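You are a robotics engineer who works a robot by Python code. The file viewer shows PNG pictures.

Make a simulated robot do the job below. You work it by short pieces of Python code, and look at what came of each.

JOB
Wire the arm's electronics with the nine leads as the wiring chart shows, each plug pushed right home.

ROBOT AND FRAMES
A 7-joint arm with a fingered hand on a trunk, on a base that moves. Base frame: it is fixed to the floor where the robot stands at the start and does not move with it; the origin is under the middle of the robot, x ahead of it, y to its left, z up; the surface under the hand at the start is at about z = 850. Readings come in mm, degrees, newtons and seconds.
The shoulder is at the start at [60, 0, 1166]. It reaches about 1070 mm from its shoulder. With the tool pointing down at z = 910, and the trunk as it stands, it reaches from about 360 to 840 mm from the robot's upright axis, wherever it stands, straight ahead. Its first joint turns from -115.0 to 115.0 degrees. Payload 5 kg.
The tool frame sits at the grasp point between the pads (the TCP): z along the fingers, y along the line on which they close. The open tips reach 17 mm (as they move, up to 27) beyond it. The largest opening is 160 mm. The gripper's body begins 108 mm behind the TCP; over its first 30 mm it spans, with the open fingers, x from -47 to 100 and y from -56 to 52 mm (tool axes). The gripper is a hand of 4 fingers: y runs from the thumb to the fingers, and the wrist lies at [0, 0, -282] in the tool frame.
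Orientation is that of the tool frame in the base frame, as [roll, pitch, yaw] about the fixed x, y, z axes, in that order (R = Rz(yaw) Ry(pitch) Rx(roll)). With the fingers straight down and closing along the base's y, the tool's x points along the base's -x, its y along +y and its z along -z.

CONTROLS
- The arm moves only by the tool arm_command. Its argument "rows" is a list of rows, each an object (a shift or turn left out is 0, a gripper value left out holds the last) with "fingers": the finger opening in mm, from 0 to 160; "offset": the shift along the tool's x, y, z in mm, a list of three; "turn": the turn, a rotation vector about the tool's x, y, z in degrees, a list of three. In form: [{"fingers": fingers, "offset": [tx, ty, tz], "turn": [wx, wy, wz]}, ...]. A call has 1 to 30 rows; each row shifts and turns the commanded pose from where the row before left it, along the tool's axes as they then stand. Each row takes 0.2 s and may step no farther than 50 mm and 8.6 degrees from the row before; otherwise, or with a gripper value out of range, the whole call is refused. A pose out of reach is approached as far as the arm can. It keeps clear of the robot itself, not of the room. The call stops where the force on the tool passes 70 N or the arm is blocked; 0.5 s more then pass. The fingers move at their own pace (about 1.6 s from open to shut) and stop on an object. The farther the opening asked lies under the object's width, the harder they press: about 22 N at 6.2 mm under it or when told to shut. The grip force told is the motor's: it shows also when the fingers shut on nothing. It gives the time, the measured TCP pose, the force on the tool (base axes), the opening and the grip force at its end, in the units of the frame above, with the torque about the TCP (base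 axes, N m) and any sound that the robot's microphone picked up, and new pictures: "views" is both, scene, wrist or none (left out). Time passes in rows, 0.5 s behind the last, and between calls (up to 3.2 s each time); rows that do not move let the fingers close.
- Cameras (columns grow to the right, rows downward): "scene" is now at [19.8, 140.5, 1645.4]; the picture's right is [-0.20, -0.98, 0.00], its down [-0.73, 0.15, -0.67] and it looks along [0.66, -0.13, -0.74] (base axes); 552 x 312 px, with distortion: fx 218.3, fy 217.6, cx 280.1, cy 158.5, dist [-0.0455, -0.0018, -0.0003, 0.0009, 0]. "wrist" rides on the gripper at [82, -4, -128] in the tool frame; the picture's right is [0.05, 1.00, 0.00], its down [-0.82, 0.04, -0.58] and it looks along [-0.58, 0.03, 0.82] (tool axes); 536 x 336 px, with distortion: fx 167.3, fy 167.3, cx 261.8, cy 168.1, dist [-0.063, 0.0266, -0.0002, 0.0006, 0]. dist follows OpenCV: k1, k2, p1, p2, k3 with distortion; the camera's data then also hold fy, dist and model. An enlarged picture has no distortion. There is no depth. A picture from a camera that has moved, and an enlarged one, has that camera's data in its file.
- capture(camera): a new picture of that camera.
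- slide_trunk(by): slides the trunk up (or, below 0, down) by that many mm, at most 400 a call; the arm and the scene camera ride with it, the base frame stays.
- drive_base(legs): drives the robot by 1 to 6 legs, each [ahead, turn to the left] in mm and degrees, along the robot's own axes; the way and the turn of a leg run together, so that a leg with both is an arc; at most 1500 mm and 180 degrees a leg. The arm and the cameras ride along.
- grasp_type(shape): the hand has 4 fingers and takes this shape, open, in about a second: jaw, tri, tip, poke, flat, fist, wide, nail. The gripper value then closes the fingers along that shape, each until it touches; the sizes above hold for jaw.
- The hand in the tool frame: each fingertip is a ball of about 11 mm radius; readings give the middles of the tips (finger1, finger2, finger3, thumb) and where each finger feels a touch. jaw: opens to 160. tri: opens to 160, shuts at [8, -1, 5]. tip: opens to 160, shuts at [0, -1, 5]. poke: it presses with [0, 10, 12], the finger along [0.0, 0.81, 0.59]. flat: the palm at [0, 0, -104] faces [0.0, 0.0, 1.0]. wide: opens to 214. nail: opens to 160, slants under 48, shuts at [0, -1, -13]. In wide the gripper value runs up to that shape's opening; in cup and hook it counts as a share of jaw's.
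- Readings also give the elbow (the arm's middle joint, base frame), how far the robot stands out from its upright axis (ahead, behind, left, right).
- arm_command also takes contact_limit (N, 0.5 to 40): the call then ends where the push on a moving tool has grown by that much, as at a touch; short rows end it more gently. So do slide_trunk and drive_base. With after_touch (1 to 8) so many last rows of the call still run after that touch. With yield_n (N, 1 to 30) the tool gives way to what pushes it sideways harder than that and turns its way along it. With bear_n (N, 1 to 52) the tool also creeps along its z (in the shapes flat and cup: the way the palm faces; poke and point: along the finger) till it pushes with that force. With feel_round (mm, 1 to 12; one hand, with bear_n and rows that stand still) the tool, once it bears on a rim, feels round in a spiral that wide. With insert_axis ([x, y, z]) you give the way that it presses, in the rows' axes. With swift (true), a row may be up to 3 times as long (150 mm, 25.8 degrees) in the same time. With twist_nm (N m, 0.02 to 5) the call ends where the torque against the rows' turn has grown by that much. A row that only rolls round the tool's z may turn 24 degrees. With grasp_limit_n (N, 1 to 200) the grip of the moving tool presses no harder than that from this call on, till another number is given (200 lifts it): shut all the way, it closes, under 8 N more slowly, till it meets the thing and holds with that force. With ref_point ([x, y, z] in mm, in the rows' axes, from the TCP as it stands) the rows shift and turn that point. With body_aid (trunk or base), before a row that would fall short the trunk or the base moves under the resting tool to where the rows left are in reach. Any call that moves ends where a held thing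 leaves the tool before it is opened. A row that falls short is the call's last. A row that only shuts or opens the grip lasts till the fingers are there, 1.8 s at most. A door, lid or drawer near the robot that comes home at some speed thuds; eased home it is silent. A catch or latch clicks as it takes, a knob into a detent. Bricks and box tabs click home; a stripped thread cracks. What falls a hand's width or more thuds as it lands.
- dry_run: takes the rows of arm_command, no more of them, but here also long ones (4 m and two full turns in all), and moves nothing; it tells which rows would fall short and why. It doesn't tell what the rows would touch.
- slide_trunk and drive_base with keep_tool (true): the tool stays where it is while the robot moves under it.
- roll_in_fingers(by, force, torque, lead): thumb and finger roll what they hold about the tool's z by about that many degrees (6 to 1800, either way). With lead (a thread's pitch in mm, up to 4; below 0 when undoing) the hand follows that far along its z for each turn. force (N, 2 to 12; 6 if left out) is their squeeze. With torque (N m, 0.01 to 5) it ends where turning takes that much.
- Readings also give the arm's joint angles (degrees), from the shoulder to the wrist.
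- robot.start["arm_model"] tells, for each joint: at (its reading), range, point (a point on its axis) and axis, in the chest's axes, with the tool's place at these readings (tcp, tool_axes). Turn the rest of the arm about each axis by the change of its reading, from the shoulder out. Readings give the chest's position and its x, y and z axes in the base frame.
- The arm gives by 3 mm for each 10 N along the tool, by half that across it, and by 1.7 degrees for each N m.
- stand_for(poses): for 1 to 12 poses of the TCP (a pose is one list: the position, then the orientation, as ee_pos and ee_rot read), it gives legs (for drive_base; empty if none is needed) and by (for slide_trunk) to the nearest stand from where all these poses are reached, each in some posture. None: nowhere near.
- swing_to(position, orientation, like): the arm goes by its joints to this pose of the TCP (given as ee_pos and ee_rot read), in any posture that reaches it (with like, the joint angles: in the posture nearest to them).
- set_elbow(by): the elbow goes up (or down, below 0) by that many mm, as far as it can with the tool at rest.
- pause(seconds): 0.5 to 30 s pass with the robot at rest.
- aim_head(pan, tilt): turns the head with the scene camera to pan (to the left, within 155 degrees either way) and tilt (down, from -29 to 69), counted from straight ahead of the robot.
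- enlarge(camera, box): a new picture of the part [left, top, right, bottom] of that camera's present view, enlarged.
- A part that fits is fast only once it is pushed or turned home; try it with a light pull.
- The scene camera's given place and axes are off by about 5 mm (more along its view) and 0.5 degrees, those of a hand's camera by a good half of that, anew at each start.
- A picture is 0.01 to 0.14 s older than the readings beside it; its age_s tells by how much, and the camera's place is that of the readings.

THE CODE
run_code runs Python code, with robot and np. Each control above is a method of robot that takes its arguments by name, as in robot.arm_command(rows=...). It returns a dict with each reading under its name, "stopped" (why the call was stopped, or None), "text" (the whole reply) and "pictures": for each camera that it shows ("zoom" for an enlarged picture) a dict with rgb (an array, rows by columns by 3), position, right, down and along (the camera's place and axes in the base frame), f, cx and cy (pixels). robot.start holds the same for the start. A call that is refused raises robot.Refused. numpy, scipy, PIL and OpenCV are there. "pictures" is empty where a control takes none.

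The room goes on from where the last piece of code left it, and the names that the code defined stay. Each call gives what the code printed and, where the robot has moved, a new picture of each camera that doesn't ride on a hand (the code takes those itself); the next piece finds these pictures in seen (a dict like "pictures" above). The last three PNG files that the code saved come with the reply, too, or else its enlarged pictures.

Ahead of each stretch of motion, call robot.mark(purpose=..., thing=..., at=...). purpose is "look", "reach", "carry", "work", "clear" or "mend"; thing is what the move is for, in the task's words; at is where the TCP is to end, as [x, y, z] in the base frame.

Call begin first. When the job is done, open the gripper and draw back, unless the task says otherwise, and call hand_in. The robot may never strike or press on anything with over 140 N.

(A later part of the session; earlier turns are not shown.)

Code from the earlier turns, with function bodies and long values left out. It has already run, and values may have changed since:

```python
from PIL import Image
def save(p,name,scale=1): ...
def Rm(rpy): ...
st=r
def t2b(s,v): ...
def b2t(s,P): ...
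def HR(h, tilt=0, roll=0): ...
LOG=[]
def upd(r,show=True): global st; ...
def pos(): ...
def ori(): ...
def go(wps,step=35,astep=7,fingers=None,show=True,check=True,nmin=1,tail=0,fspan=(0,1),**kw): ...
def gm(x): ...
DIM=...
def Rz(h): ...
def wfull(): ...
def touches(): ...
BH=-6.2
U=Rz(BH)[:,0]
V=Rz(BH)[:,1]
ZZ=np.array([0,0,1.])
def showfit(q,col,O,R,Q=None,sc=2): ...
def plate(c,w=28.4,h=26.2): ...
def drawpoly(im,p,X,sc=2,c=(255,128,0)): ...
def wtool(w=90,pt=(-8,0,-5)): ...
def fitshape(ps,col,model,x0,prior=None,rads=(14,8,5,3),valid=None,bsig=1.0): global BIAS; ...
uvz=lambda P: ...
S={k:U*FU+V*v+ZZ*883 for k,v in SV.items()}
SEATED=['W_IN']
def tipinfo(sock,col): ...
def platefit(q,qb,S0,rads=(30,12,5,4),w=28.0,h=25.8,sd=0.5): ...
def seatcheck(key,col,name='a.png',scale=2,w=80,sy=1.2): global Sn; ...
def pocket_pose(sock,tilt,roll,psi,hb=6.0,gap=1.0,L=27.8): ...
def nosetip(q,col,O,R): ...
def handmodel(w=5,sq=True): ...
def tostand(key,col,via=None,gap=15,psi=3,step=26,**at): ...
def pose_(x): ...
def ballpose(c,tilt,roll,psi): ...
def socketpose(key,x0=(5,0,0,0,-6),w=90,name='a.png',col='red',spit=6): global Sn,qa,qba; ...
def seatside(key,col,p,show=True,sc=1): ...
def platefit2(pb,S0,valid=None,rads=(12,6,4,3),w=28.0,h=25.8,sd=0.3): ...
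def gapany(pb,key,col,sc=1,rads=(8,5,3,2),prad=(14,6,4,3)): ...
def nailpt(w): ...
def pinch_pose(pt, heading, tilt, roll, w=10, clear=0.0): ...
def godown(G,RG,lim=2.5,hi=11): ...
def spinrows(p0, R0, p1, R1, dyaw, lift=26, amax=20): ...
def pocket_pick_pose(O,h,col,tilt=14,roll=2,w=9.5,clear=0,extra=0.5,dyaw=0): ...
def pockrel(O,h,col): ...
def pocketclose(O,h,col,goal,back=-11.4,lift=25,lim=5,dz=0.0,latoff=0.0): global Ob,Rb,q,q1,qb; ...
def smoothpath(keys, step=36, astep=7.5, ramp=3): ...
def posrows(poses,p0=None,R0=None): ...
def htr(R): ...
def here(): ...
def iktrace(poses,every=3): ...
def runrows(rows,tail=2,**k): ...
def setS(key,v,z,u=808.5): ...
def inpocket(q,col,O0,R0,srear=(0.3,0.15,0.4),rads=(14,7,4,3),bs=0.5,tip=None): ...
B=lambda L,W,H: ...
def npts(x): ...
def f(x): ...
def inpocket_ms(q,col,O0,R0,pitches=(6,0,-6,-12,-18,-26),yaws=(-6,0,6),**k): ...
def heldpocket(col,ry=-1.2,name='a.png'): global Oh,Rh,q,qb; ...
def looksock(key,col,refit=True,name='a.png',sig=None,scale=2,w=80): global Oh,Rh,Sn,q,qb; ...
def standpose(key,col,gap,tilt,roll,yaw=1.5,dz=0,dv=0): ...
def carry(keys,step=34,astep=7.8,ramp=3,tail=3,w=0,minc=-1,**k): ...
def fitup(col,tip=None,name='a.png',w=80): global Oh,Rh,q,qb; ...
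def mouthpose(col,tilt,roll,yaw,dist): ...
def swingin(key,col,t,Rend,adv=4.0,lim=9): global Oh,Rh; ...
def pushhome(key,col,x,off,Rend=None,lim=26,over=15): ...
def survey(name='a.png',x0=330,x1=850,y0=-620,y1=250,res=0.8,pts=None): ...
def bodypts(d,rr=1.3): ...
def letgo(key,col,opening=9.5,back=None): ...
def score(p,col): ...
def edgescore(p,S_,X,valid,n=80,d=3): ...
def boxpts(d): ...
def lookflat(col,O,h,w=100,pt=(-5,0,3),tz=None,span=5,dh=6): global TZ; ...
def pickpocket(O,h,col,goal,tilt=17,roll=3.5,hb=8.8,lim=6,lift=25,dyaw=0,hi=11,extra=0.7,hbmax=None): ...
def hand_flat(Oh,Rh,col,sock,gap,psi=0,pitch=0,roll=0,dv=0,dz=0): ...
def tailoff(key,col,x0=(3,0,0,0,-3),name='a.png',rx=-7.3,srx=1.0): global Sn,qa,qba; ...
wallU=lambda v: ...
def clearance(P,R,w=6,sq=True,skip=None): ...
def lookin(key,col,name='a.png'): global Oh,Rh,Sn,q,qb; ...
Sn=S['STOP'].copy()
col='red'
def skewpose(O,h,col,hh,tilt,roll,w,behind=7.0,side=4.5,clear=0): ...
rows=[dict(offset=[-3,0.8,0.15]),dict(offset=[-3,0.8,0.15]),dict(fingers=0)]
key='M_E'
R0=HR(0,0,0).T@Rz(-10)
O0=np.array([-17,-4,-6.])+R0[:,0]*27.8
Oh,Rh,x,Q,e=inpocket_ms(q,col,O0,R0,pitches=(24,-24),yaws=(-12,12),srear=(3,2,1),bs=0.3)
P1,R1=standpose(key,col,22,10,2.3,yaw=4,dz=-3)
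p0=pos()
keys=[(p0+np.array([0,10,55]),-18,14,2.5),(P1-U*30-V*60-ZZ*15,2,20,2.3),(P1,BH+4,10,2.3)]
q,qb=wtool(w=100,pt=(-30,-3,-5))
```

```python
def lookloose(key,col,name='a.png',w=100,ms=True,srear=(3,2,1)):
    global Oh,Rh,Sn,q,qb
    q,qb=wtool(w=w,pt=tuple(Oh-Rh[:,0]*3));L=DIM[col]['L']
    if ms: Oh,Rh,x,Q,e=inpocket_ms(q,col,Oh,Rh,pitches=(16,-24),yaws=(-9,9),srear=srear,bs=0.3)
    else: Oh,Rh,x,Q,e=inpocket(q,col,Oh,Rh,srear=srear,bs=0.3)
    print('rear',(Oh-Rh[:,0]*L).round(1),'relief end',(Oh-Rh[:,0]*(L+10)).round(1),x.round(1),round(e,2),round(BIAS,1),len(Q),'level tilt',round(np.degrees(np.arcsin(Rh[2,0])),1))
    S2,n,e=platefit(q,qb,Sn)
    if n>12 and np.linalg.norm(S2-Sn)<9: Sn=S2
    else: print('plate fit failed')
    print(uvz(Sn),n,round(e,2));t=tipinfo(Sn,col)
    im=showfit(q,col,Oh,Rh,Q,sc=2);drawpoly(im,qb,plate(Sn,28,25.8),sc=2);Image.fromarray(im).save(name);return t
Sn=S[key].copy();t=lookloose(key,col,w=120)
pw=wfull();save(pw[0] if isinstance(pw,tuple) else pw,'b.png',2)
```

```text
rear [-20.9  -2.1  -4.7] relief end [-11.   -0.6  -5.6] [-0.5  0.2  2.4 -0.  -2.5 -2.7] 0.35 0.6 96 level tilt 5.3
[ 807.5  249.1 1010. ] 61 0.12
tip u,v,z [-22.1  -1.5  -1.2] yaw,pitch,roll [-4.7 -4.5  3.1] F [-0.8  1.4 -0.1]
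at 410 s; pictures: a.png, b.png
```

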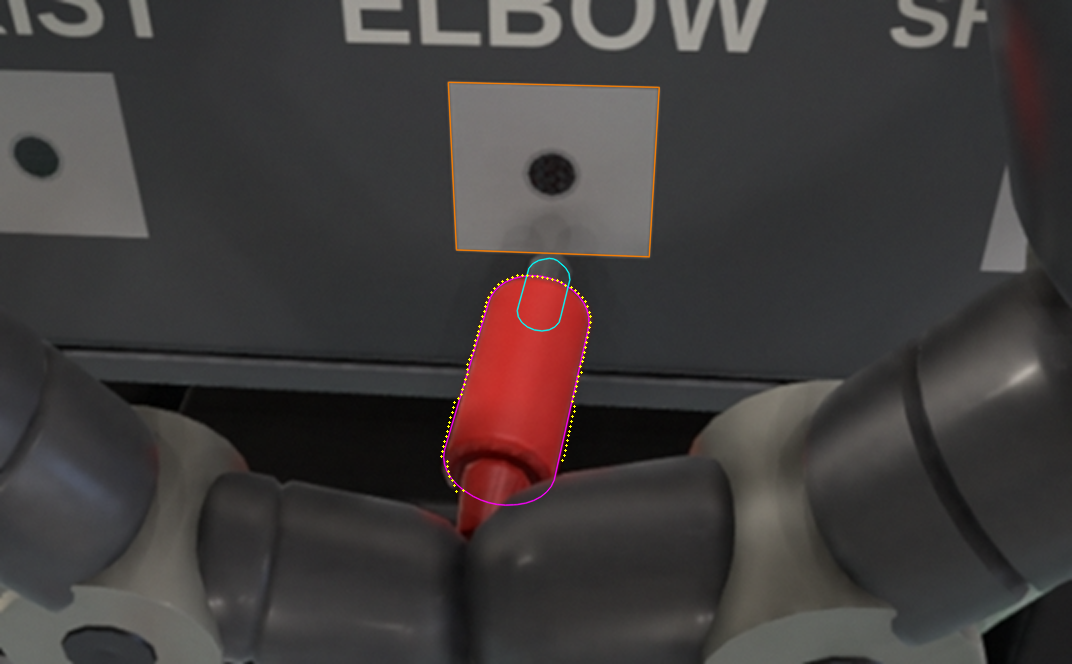

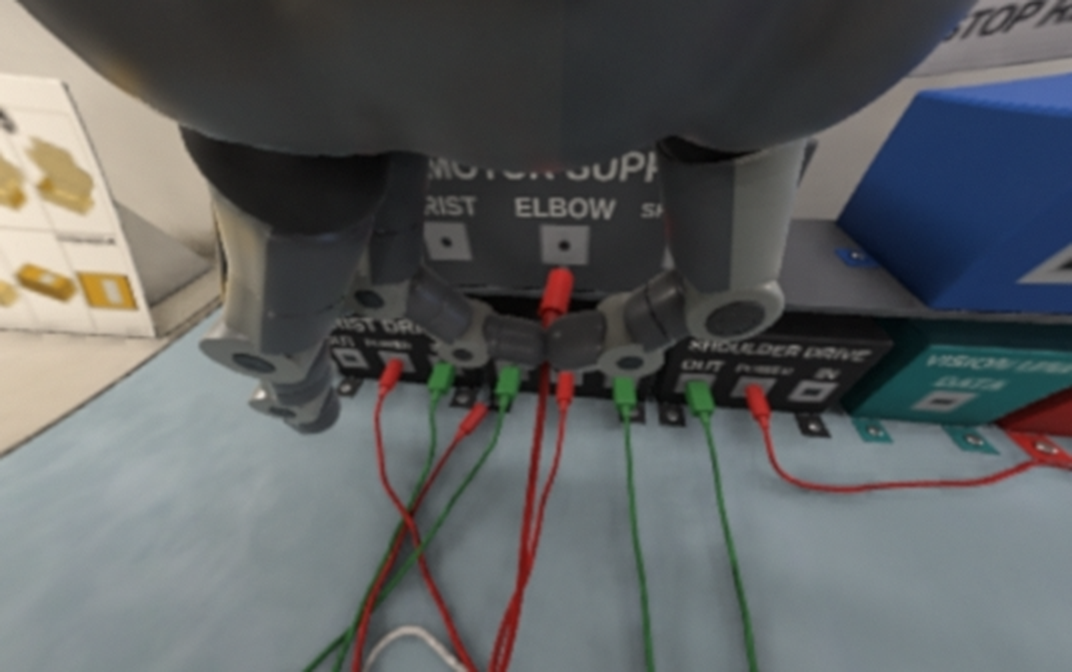

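```python
t=lookloose(key,col,w=100,ms=False,srear=(3,2,2))
S[key]=Sn.copy()
Pm,Rm_=mouthpose(col,5,2.3,8.0,6.0);print(Pm,clearance(Pm,Rm_,w=0,sq='now'))
r=go([(Pm,Rm_)],step=4,astep=2,tail=2,contact_limit=4)
t=lookloose(key,col,w=90,ms=False,srear=(2,1,1.5));save(q,'b.png',2)
```

```text
rear [-17.9  -2.3  -8.4] relief end [-8.1 -0.9 -9.6] [-3.2 -0.6  3.4 -0.   1.9  0.6] 0.4 0.2 96 level tilt 7.2
[ 807.3  249.2 1010.1] 61 0.06
tip u,v,z [-25.3  -1.6   0.6] yaw,pitch,roll [-4.  -2.6  3. ] F [-0.8  1.4 -0.1]
[ 770.37  167.03 1001.92] {}
| t=412.2 ee_pos=[770.1, 167.7, 1001.8] ee_rot=[177.8, 4.7, -178.4] contact_force=[-1.3, -0.2, 0.6] moment=[0.0, 0.04, 0.02] gripper_width=0.1 finger_force=5.4 fingertips=[[29.9, 100.2, 2.2], [0.3, 9.1, -10.1], [-29.9, 110.9, -3.2], [0.8, -11.0, -13.5]] joint angles=[29.5, 61.1, 75.4, 90.1, -87.7, 86.3, -62.7]
    {'mean force': [-0.04, -0.18, -0.28], "joints allow a turn about the tool's z of": [230.0, -100.0]}
rear [-19.   -2.   -6.4] relief end [-9.2 -0.6 -7.5] [ 1.3  0.4 -1.8  0.  -0.8 -0.4] 0.35 -0.0 96 level tilt 6.4
[ 806.6  249.1 1009.8] 61 0.08
tip u,v,z [-4.4  0.3 -1.4] yaw,pitch,roll [-0.1  2.   2.2] F [-1.3 -0.3  0.6]
at 412 s; pictures: scene, a.png, b.png
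```

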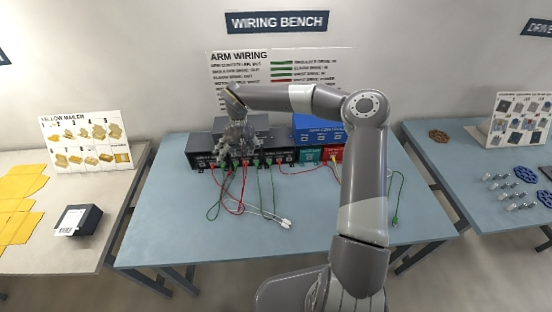

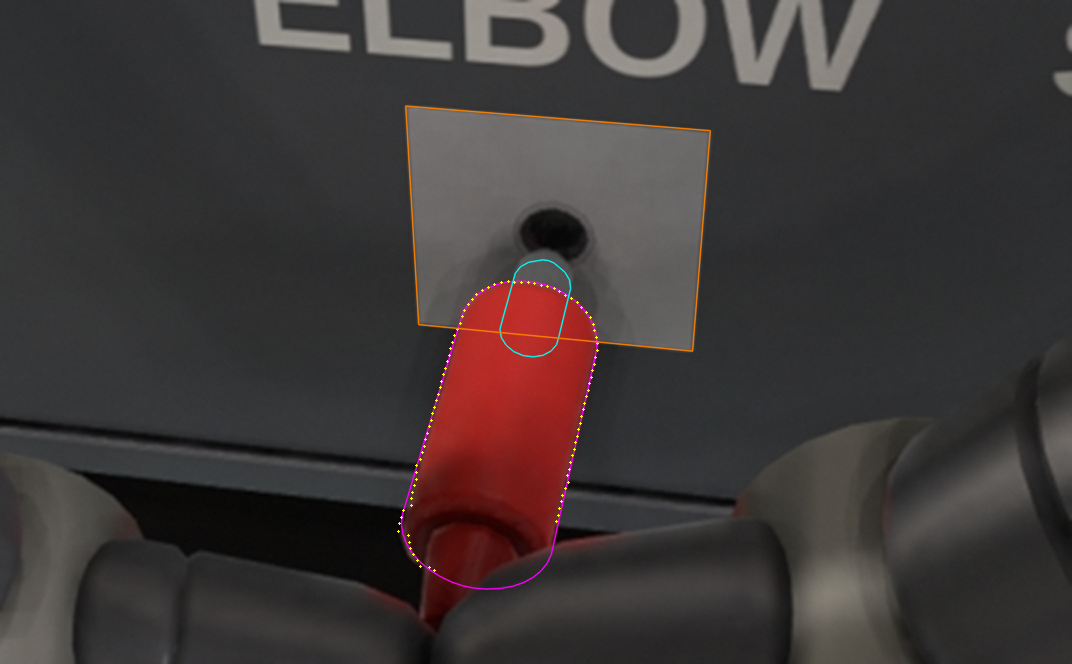

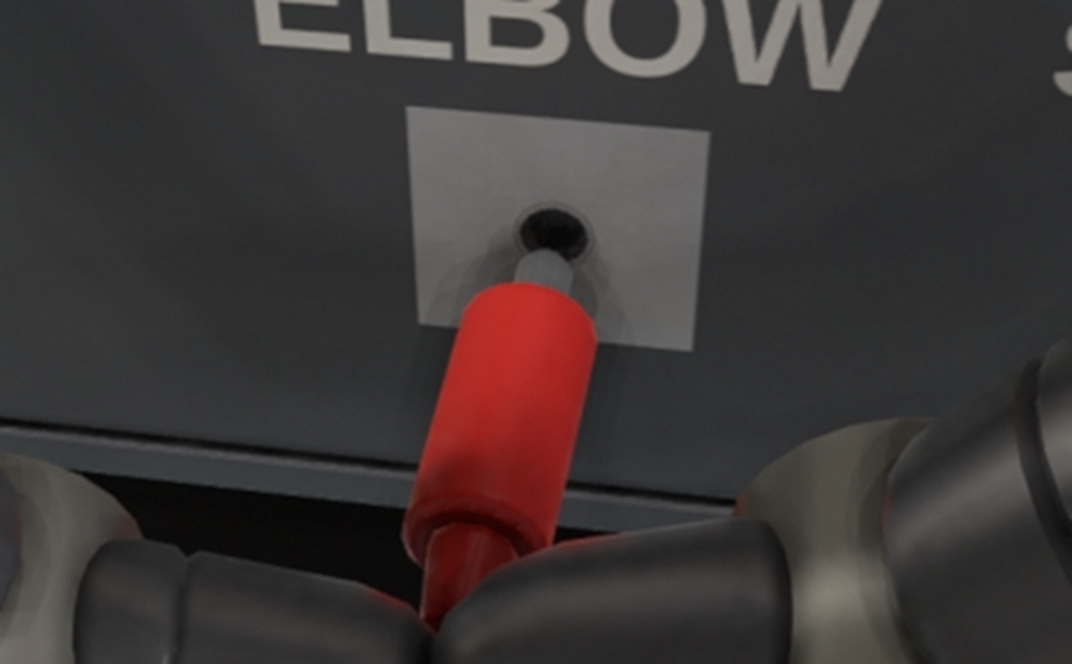

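```python
for sr in [(2,1,1.5),(4,1,4)]:
    O2,R2,x,Q,e=inpocket(q,col,Oh,Rh,srear=sr,bs=0.3,tip=(272.5,125),rads=(6,4,3))
    tip=t2b(st,O2+R2[:,0]*9.2)-Sn;ax=ori()@R2
    print((O2-R2[:,0]*27.8).round(1),(O2-R2[:,0]*37.8).round(1),round(e,2),round(BIAS,1),uvz(tip),'pitch',-np.degrees(np.arcsin(ax[2,0])))
print('ray',uvz((Sn-qb['position'])/np.linalg.norm(Sn-qb['position'])*10))
im=showfit(q,col,O2,R2,Q,sc=2)
th=np.linspace(0,2*np.pi,40)
drawpoly(im,q,O2-R2[:,0]*27.8+6.4*(np.cos(th)[:,None]*R2[:,1]+np.sin(th)[:,None]*R2[:,2]),sc=2)
Image.fromarray(im).save('a.png')
```

```text
[-18.5  -1.8  -5.1] [-8.6 -0.3 -5.4] 0.29 -0.1 [-4.8  0.1  0.1] pitch -2.3579716676904887
[-18.8  -1.8  -4.8] [-8.9 -0.3 -5.1] 0.3 0.0 [-4.5  0.1 -0.1] pitch -2.439826502501938
ray [ 7.9  1.2 -6.1]
at 412 s; pictures: a.png
```

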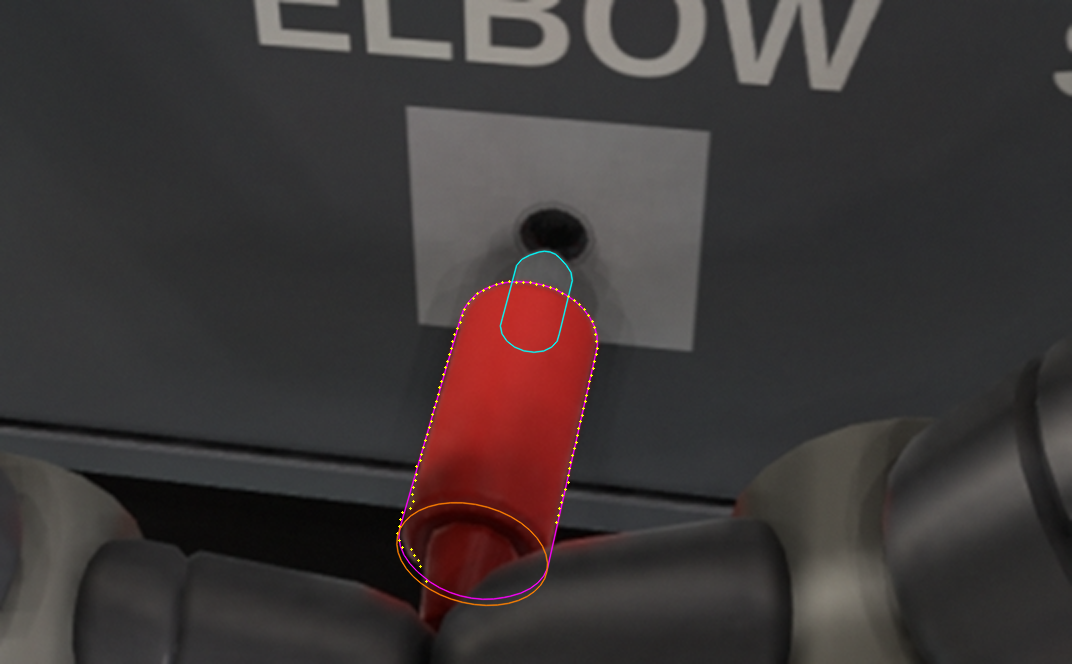

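```python
Oh,Rh=O2,R2
robot.mark(purpose='work',thing='push red plug home in MOTOR SUPPLY ELBOW',at=[float(v) for v in Sn-U*35-ZZ*5])
p0=pos()
r=go([(p0+U*2.5+ZZ*0.8,None),(p0+U*8+ZZ*1.2,None)],step=1.5,tail=2,contact_limit=4,check=False)
t=lookloose(key,col,w=90,ms=False,srear=(2,1,1.));save(q,'b.png',2)
```

```text
| t=414.5 ee_pos=[774.4, 167.8, 1002.1] ee_rot=[177.8, 4.7, -178.4] contact_force=[-2.5, 1.3, -0.3] moment=[0.02, 0.01, 0.01] gripper_width=0.1 finger_force=4.8 fingertips=[[29.9, 100.2, 2.2], [0.3, 9.1, -10.1], [-29.9, 110.9, -3.2], [-0.1, -9.3, -13.6]] joint angles=[28.8, 61.2, 74.8, 88.7, -87.5, 86.5, -63.5]
    {'stopped': "stopped in row 9: the force on the tool changed by as much as was asked; the commanded pose now lies on the row's line, as far along as the tool got", 'mean force': [-3.57, 0.58, -0.67], "joints allow a turn about the tool's z of": [240.0, -100.0], 'stopped in row 9': "the force on the tool changed by as much as was asked; the commanded pose now lies on the row's line, as far along as the tool got"}
rear [-19.5  -2.   -4.8] relief end [-9.7 -0.3 -5.4] [ 0.8 -0.1  0.1  0.   1.6 -1. ] 0.32 0.1 92 level tilt 3.5
[ 808.   248.5 1009.7] 61 0.08
tip u,v,z [ 2.2  0.4 -0.9] yaw,pitch,roll [-1.8 -0.8  2.1] F [-2.6  1.  -0.3]
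at 414 s; pictures: scene, a.png, b.png
```

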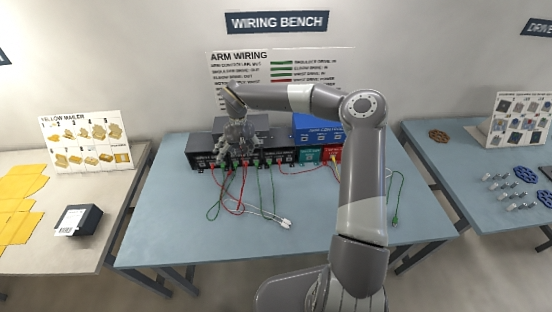

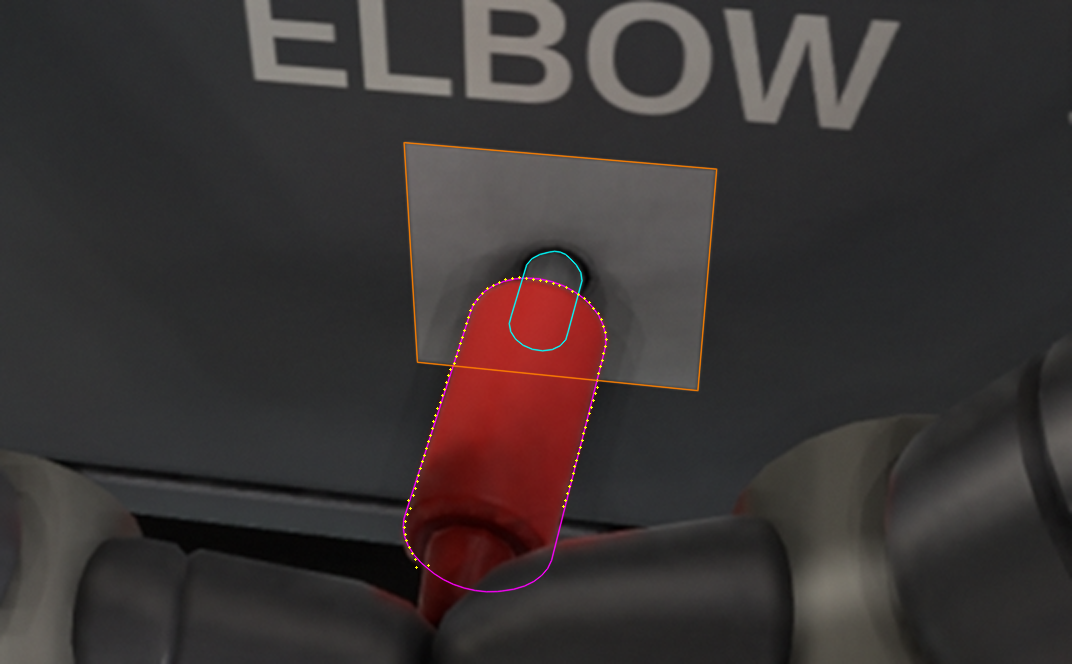

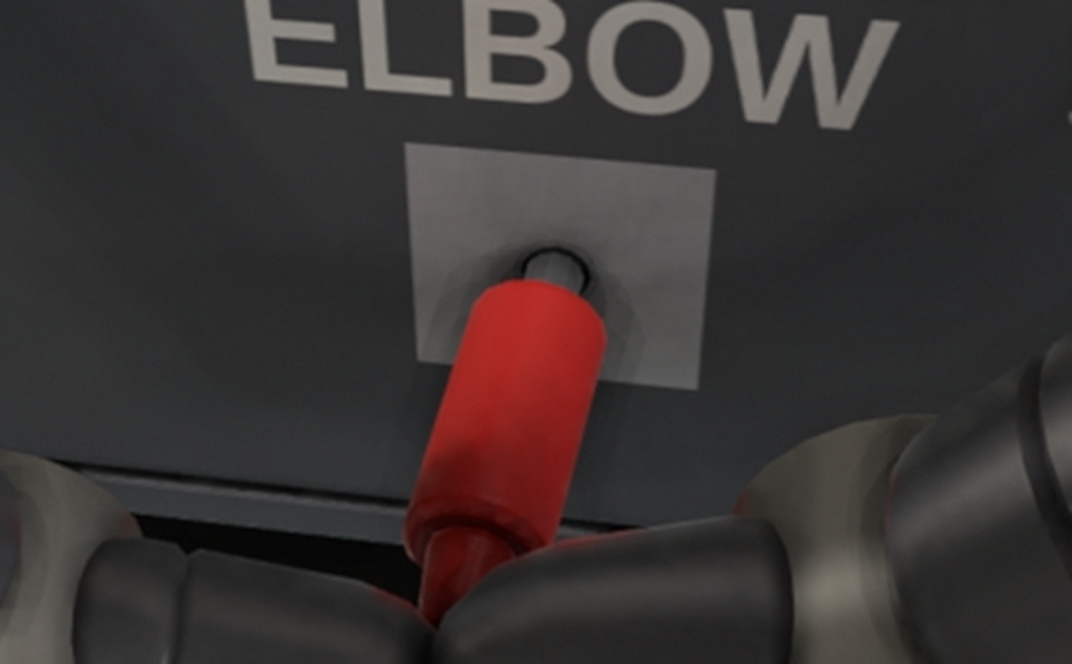

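```python
pt=np.array([-8.,-0.6,-5.3]);c=t2b(st,pt);print('relief end off axis',uvz(c-Sn),'pinch',uvz(t2b(st,[0,-0.6,-5.3])-Sn))
Rend=HR(BH+4,7,2.3);o=uvz(c-Sn)
c1=c-V*o[1]*0.9-ZZ*o[2]*0.7+U*2;P1=c1-Rend@pt
r=go([(P1,Rend),(P1+U*14,Rend)],step=1.5,astep=1,contact_limit=12,check=False)
t=lookloose(key,col,w=90,ms=True,srear=(4,1,1.));save(q,'b.png',2)
```

```text
relief end off axis [-46.4   1.3  -1.9] pinch [-54.3   0.2  -2.5]
| t=418.0 ee_pos=[781.8, 167.6, 1002.7] ee_rot=[177.7, 6.5, 177.7] contact_force=[-7.7, 0.8, -0.1] moment=[0.0, -0.01, 0.05] gripper_width=0.1 finger_force=5.1 fingertips=[[29.9, 100.2, 2.2], [0.3, 9.1, -10.1], [-29.9, 110.9, -3.2], [-0.1, -9.3, -13.6]] joint angles=[28.6, 60.5, 74.2, 89.2, -88.1, 84.6, -58.3]
    {'stopped': "stopped in row 15: the force on the tool changed by as much as was asked; the commanded pose now lies on the row's line, as far along as the tool got", 'touch': [None, [-7.0, 6.3, -9.2], None, None], "joints allow a turn about the tool's z of": [230.0, -110.0], 'stopped in row 15': "the force on the tool changed by as much as was asked; the commanded pose now lies on the row's line, as far along as the tool got"}
rear [-15.3   3.2  -6.8] relief end [-5.7  5.3 -8.6] [-4.7  5.1  0.8 -0.   7.3 -2.4] 0.17 0.1 80 level tilt 10.4
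[ 807.9  248.9 1009.4] 61 0.06
tip u,v,z [ 3.1  0.4 -0.6] yaw,pitch,roll [-8.   4.5  0.1] F [-7.7 -0.  -0.1]
at 418 s; pictures: scene, a.png, b.png
```

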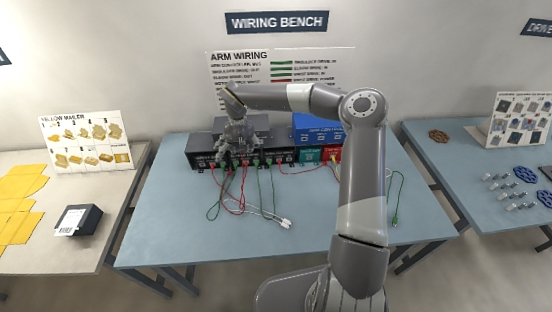

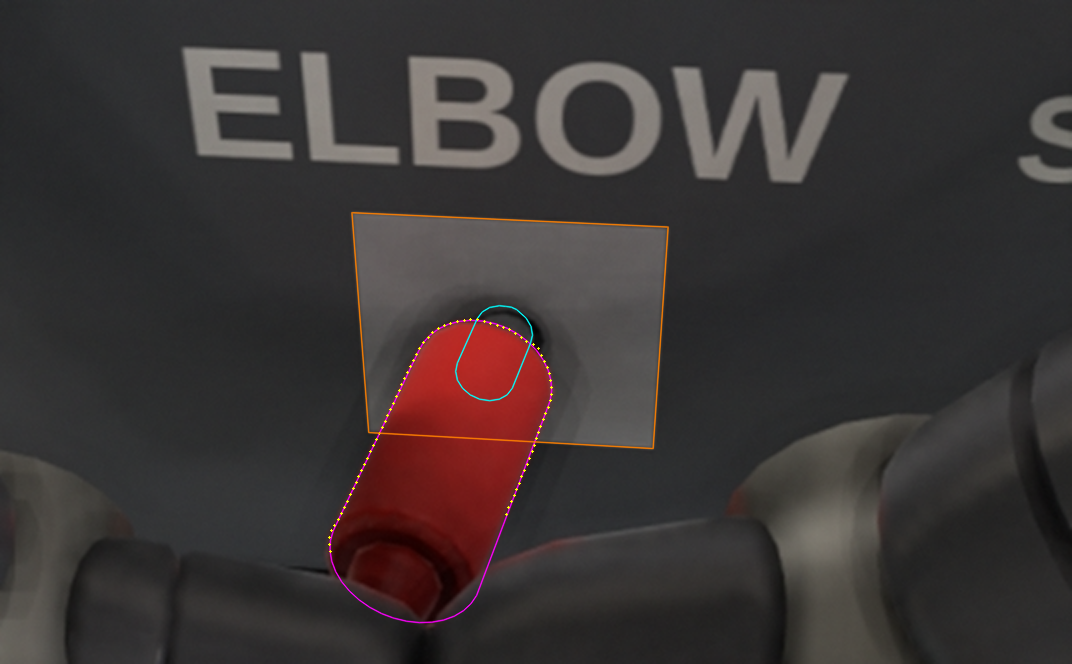

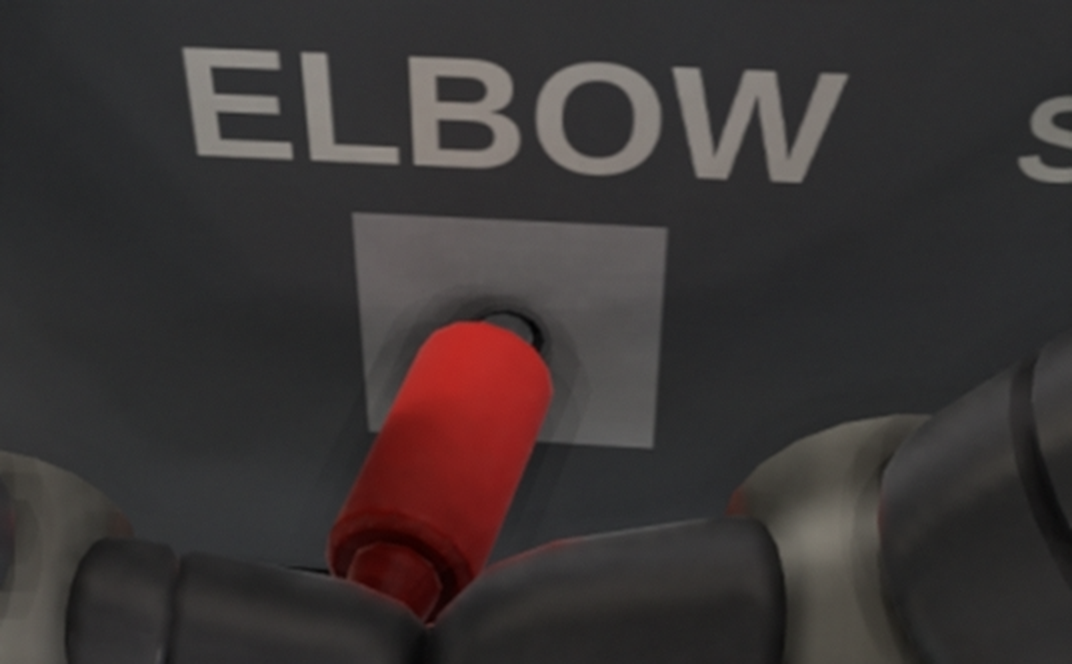

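```python
c=touches()[1];print('touch off axis',uvz(c-Sn),'relief end',uvz(t2b(st,Oh-Rh[:,0]*37.8)-Sn))
p0=pos()
r=go([(p0-V*5.6-ZZ*2.4+U*1.5,None)],step=1.2,tail=2,contact_limit=8,check=False)
t=lookloose(key,col,w=90,ms=True,srear=(2,2,1.));save(q,'b.png',2);print([None if t is None else uvz(t-Sn) for t in touches()])
```

```text
touch off axis [-42.2   7.9   3.8] relief end [-43.3   6.9   3. ]
| t=420.1 ee_pos=[782.8, 159.9, 1002.3] ee_rot=[177.7, 6.4, 177.7] contact_force=[-8.6, 1.0, 0.2] moment=[0.0, -0.1, 0.03] gripper_width=0.1 finger_force=5.1 fingertips=[[29.9, 100.2, 2.2], [0.3, 9.1, -10.1], [-29.9, 110.9, -3.2], [-0.1, -9.3, -13.6]] joint angles=[29.5, 60.4, 74.1, 89.6, -87.8, 84.2, -58.7]
    {'mean force': [-8.43, 1.16, 0.14], 'touch': [None, [-7.6, 7.6, -9.7], None, None], "joints allow a turn about the tool's z of": [230.0, -110.0]}
rear [-15.    5.3  -6.1] relief end [-5.1  6.1 -7. ] [-0.5  2.1 -0.6 -0.  -5.6  7.5] 0.16 -0.1 83 level tilt 5.2
[ 808.3  249.9 1009.6] 61 0.07
tip u,v,z [4.1 0.1 0.3] yaw,pitch,roll [-0.4 -1.2  1.4] F [-8.7  0.1  0.2]
[None, array([-40.7,   1.9,   2.4]), None, None]
at 420 s; pictures: scene, a.png, b.png
```

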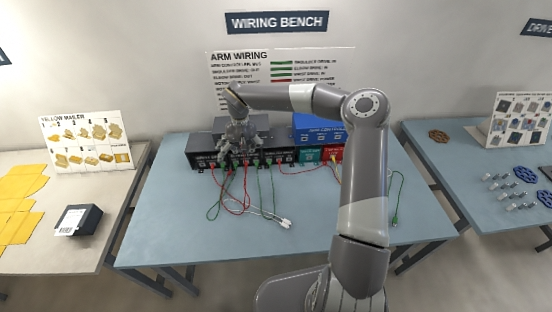

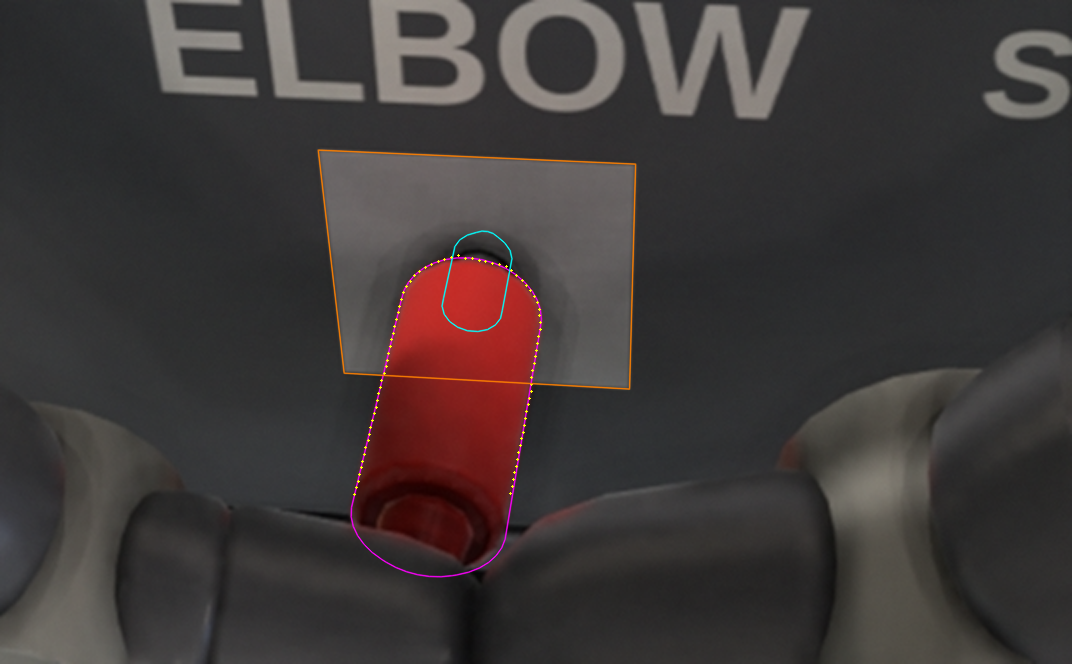

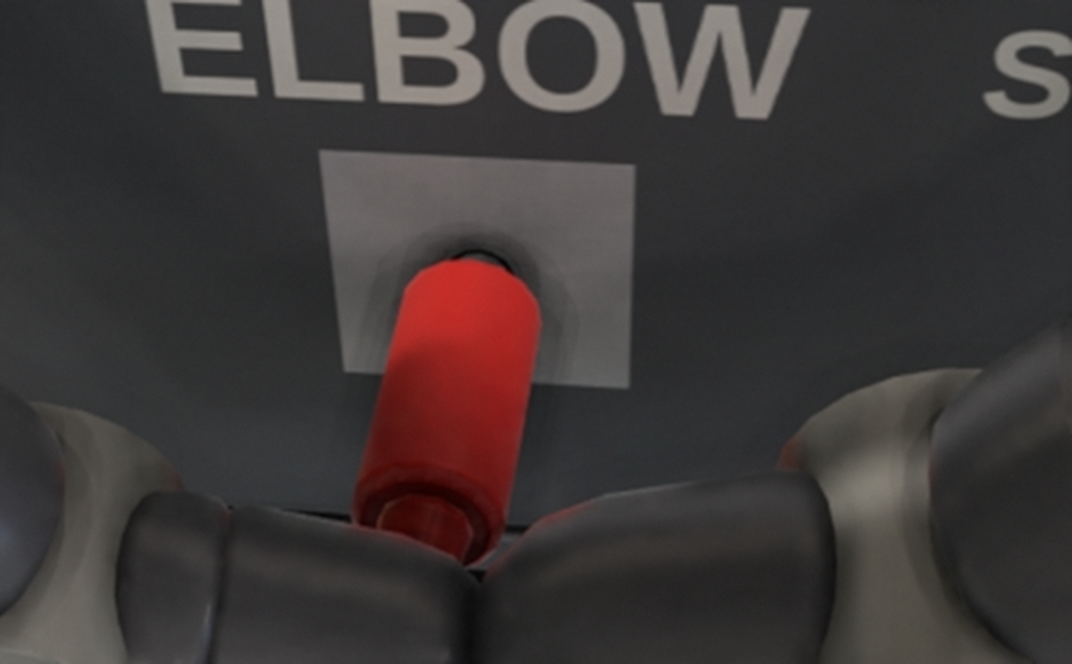

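```python
p0=pos()
r=go([(p0+U*18-V*0.3,None)],step=1.3,contact_limit=16,check=False)
seatcheck(key,col,w=90,name='b.png');print([None if t is None else uvz(t-Sn) for t in touches()])
```

```text
| t=423.5 ee_pos=[786.9, 160.7, 1002.5] ee_rot=[177.9, 6.7, 178.0] contact_force=[-11.0, 1.4, -0.3] moment=[-0.03, -0.08, 0.03] gripper_width=0.1 finger_force=5.3 fingertips=[[29.9, 100.2, 2.2], [0.3, 9.1, -10.1], [-29.9, 110.9, -3.2], [-0.1, -9.3, -13.6]] joint angles=[28.9, 60.3, 73.5, 88.8, -87.4, 83.9, -59.3]
    {'stopped': "stopped in row 13: the force on the tool changed by as much as was asked; the commanded pose now lies on the row's line, as far along as the tool got", 'touch': [None, [-8.5, 6.0, -8.6], None, None], "joints allow a turn about the tool's z of": [230.0, -110.0], 'heard': 'snap', 'stopped in row 13': "the force on the tool changed by as much as was asked; the commanded pose now lies on the row's line, as far along as the tool got"}
socket [ 808.6  249.4 1010.3] 61 0.1
seat: gap 0.1 yaw 0.9 pitch -0.0 dv 0.1 roll 0.0 e 0.23 82
[None, array([-35.7,   2.2,   1.8]), None, None]
at 424 s; pictures: scene, b.png
```

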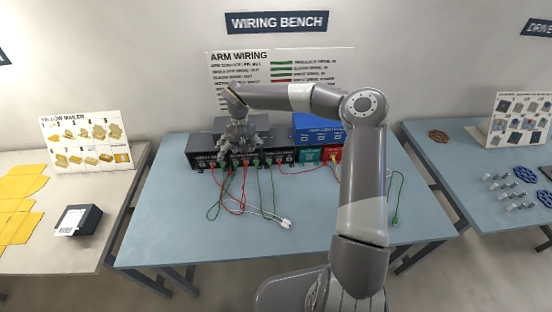

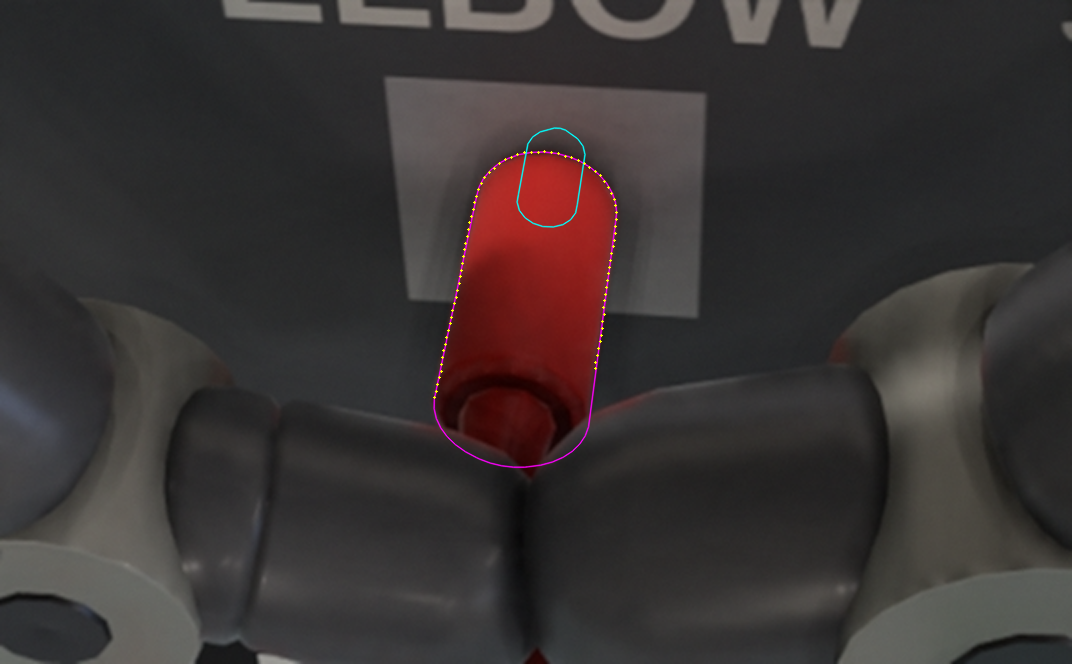

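```python
S[key]=Sn.copy();letgo(key,col,back=8);SEATED.append('M_E')
qa,qba=wtool(w=110,pt=tuple(b2t(st,(S['E_IN']+S['S_OUT'])/2-U*20)));save(qa,'b.png',2)
qa2,qba2=wtool(w=130,pt=tuple(b2t(st,(S['W_IN']+S['E_OUT'])/2-U*30)));save(qa2,'c.png',2)
im,tp=survey(x0=380,x1=850,y0=-480,y1=380,res=0.75,pts=([650,-420,855],[470,-400,855],[700,-200,855],[500,-220,855],[700,-30,855],[500,40,855],[700,200,855],[560,220,855]))
```

```text
pull 0.2 N None
at 426 s; pictures: scene, b.png, c.png, a.png
```

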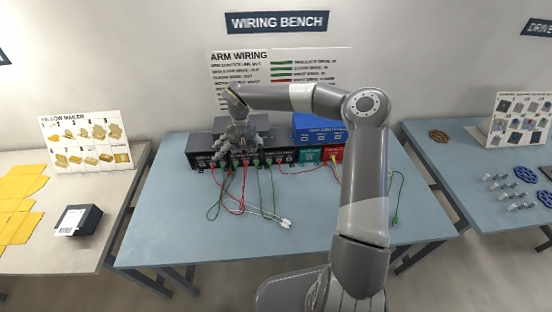

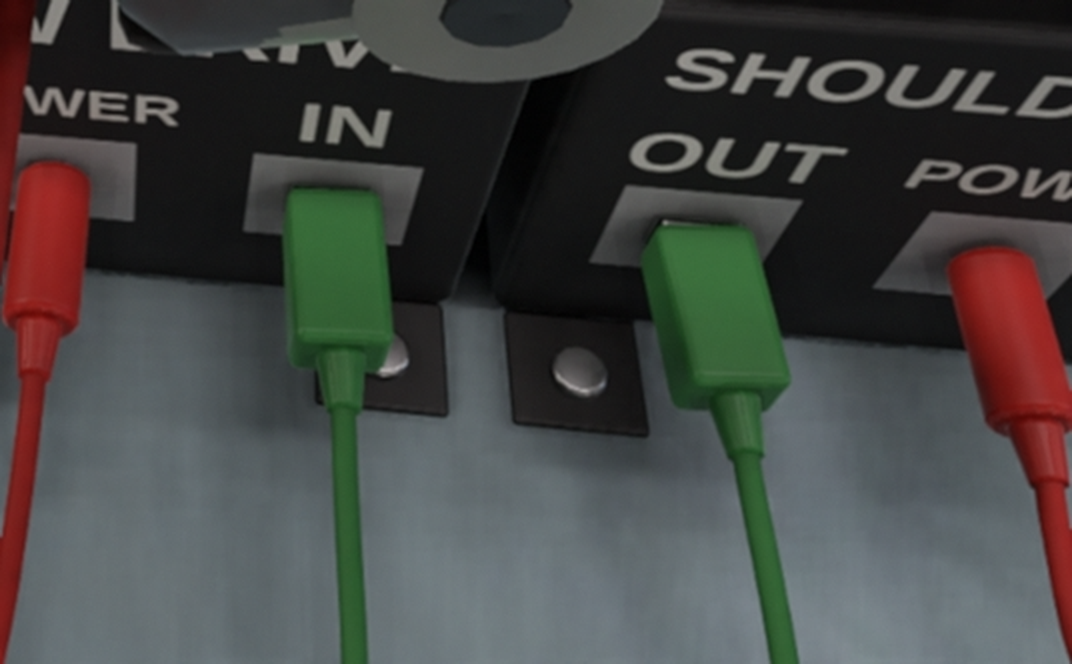

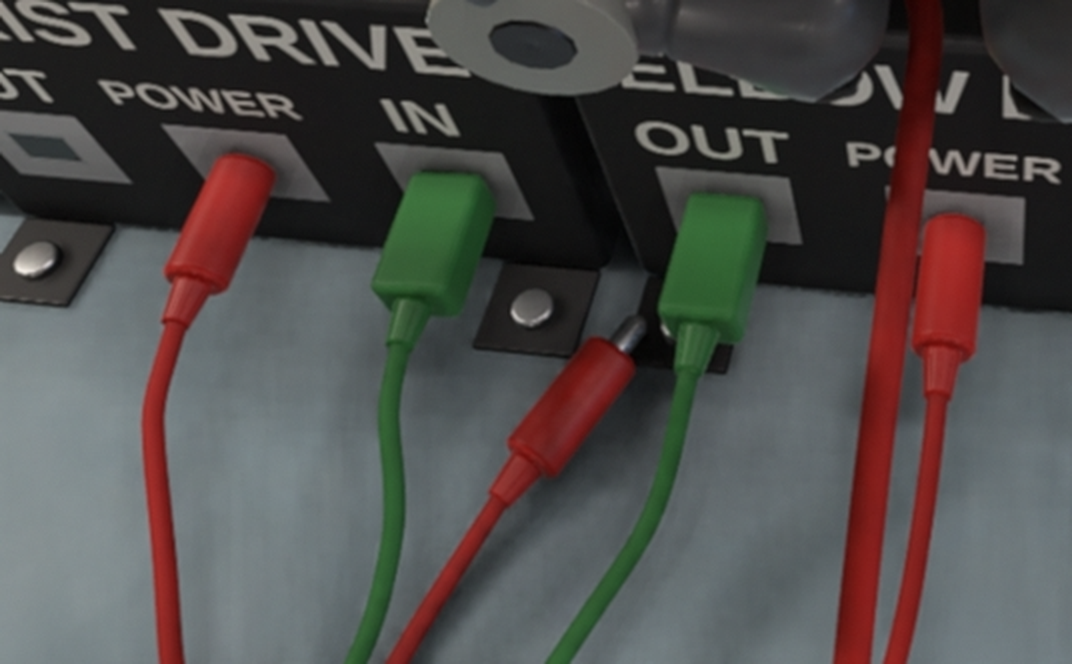

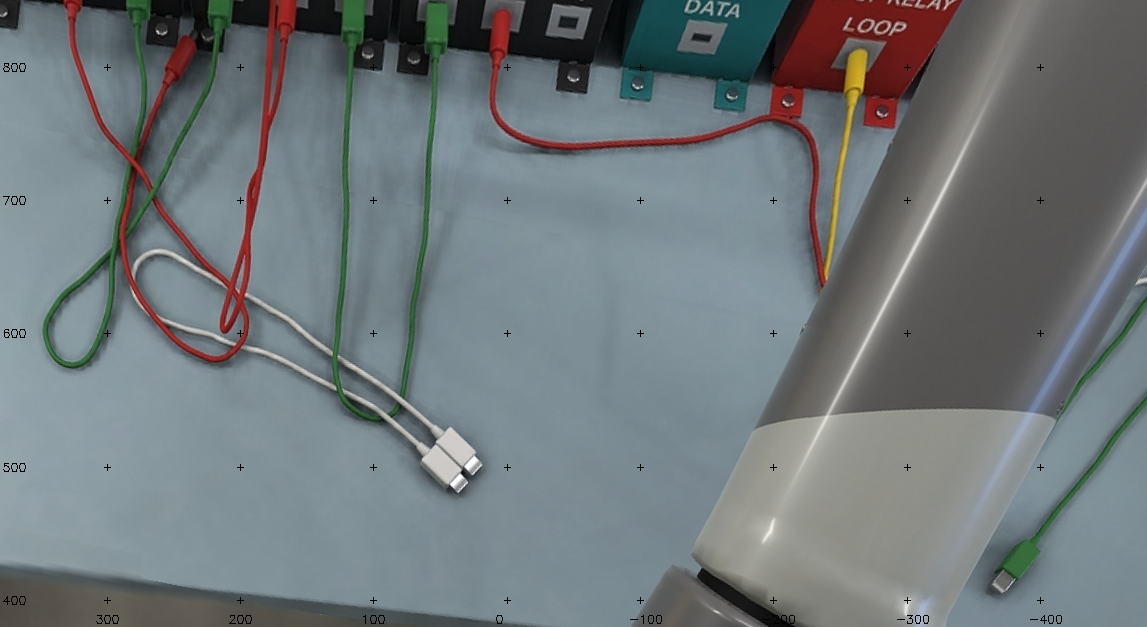

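```python
ims=[]
for k_,c_ in [('S_OUT','green'),('E_IN','green'),('E_OUT','green'),('W_IN','green'),('S_PWR','red'),('E_PWR','red'),('W_PWR','red')]:
    qa,qba=wtool(w=60,pt=tuple(b2t(st,S[k_]-U*12)))
    try: im=gapany(qba,k_,c_,prad=(25,8,4,3),rads=(14,8,5,3))
    except Exception as e: print(k_,e);im=qba['rgb']
    ims.append(np.vstack([qba['rgb'][:,100:436],im[:,100:436]]))
Image.fromarray(np.hstack(ims[:4])).save('a.png');Image.fromarray(np.hstack(ims[4:])).save('b.png')
```

```text
S_OUT plate [808.3 138.6 884.7] 60 gap 1.6 yaw 3.0 pitch -0.0 dv 0.0 0.74 110
E_IN plate [808.2 199.3 885.3] 61 gap 1.0 yaw 2.4 pitch 0.7 dv -0.1 0.7 111
E_OUT plate [808.8 294.8 885. ] 61 gap 0.6 yaw -0.1 pitch 0.7 dv -0.0 0.49 110
W_IN plate [808.8 355.1 885.6] 58 gap 1.0 yaw 3.4 pitch -0.3 dv -0.2 0.66 110
S_PWR plate [807.6  91.2 885.1] 61 gap 0.8 yaw -2.2 pitch 0.1 dv 0.3 0.36 109
E_PWR plate [808.3 246.9 885.4] 40 gap 0.2 yaw 0.8 pitch 0.4 dv 0.1 0.25 109
W_PWR plate [808.8 402.7 885.8] 59 gap 0.9 yaw 4.2 pitch -0.2 dv -0.2 0.47 110
at 426 s; pictures: a.png, b.png
```

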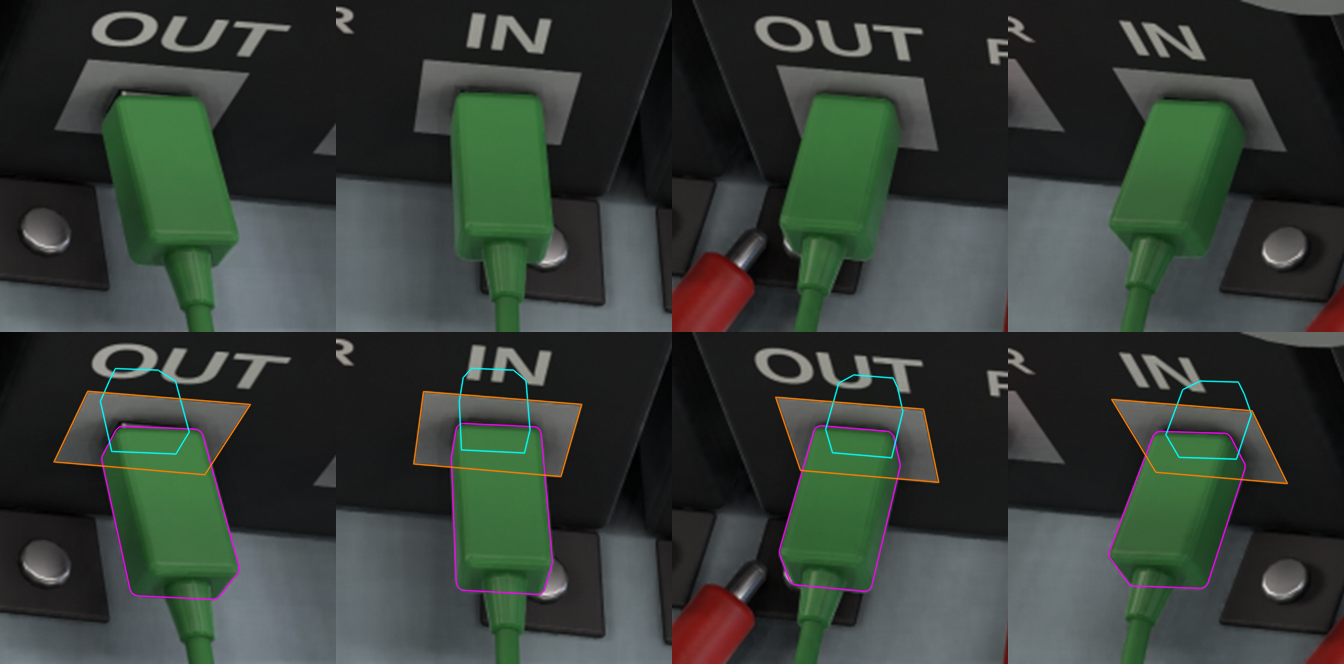

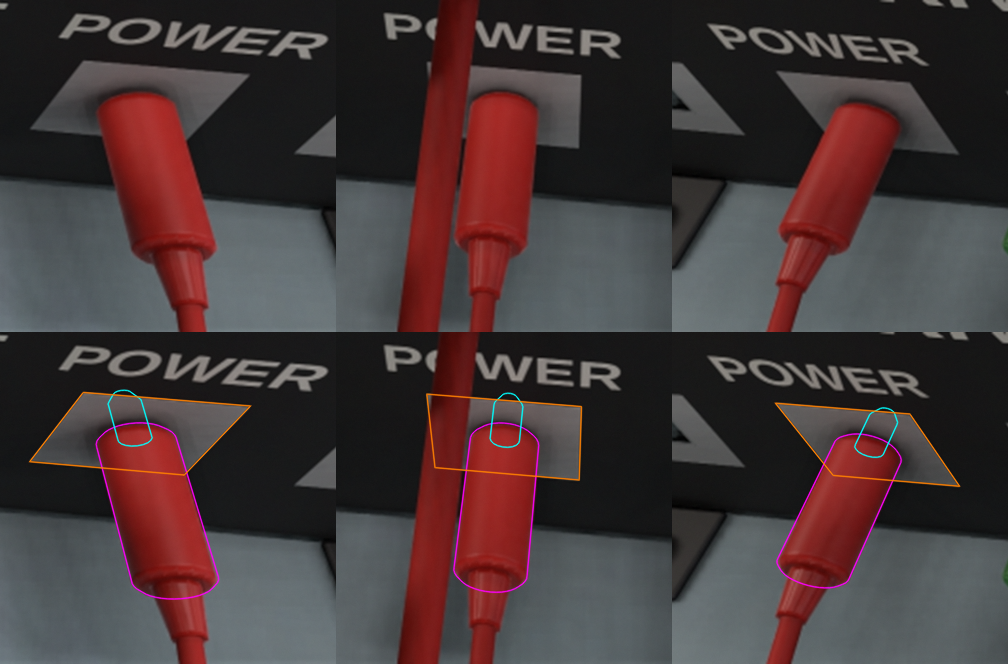

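```python
for i,r_ in enumerate(LOG):
    if r_.get('heard'): print(i,r_['t'],r_['heard'],uvz(np.array(r_['ee_pos'])),r_['contact_force'])
for i,r_ in enumerate(LOG):
    u_=uvz(np.array(r_['ee_pos']))
    if abs(u_[1]-296)<12 and u_[0]>750 and u_[2]<900: print(i,r_['t'],u_,np.round(htr(Rm(r_['ee_rot'])),1),r_['contact_force'],r_['gripper_width'],r_.get('heard'),r_.get('touch'))
```

```text
38 70.7 snap [782.7 358.8 880.7] [-9.1, 3.3, 0.9]
58 107.2 snap [773.6 404.5 877.6] [-15.4, 1.1, -1.2]
84 156.0 snap [782.2 297.9 879.4] [-13.2, 2.5, 2.5]
100 185.8 snap [774.  141.5 876.6] [-6.2, 1.1, 3.6]
111 207.6 snap [782.8 204.7 880. ] [-6.4, 1.4, 0.5]
125 234.8 snap [774.2 250.7 878.2] [-7.4, 1.3, 3.8]
159 309.5 snap [ 772.4 -167.3  878.3] [-8.4, -0.6, 2.4]
177 348.2 snap [772.7  93.2 878.1] [-7.2, -1.0, -0.1]
188 370.2 snap [ 770.2 -284.9  879.5] [-7.0, -0.1, 1.5]
199 393.2 snap [ 771.9 -239.  1004.7] [-8.5, 1.0, -0.2]
213 423.5 snap [ 764.9  244.7 1002.5] [-11.0, 1.4, -0.3]
82 150.0 [750.5 296.5 879.1] [-2.5 20.8  4.4] [-0.7, 0.0, -0.5] 6.3 None [None, [-5.5, 7.6, -2.2], None, [-5.5, -7.4, -0.7]]
83 151.5 [760.4 292.2 881.4] [-1.6 21.7  4.3] [-0.2, 0.0, -0.3] 6.3 None [None, [-6.2, 7.8, -1.4], None, [-6.1, -8.2, -1.3]]
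84 156.0 [782.2 297.9 879.4] [-0.3 21.6  4.5] [-13.2, 2.5, 2.5] 8.5 snap [None, [-3.6, 9.6, -8.1], [-27.3, 106.3, 8.0], [-6.1, -7.5, -4.5]]
85 157.2 [778.4 295.8 880. ] [-0.8 21.7  4.5] [0.4, -1.5, 1.5] 7.1 None [None, [-4.6, 8.5, -2.9], None, [-6.8, -7.2, -2.8]]
86 158.2 [777.8 297.6 880.4] [-0.8 21.7  4.4] [0.1, 0.4, -0.3] 19.6 None None
127 237.9 [763.  297.2 897. ] [-3.4 20.4  4. ] [0.1, 0.1, -0.6] 15.3 None None
128 239.6 [772.4 299.5 880. ] [-5.  29.5  1.4] [0.7, 0.2, -1.2] 9.6 None None
129 240.5 [771.9 299.5 880.2] [-5.  29.4  1.3] [0.1, 0.9, 0.4] 0.1 None [None, [-6.4, 2.1, -2.2], None, [-7.8, -5.1, -0.7]]
130 243.4 [775.4 297.4 879.8] [-4.8 29.5  1.5] [-4.4, -0.3, 2.5] 0.1 None [None, [-5.1, 2.0, -2.0], [-27.0, 107.1, 5.8], [-7.6, -5.5, -1.5]]
131 244.6 [771.6 300.1 880.5] [-5.2 29.9  1. ] [-0.4, -0.2, 0.1] 8.9 None None
at 426 s; pictures: none, as the robot has not moved
```

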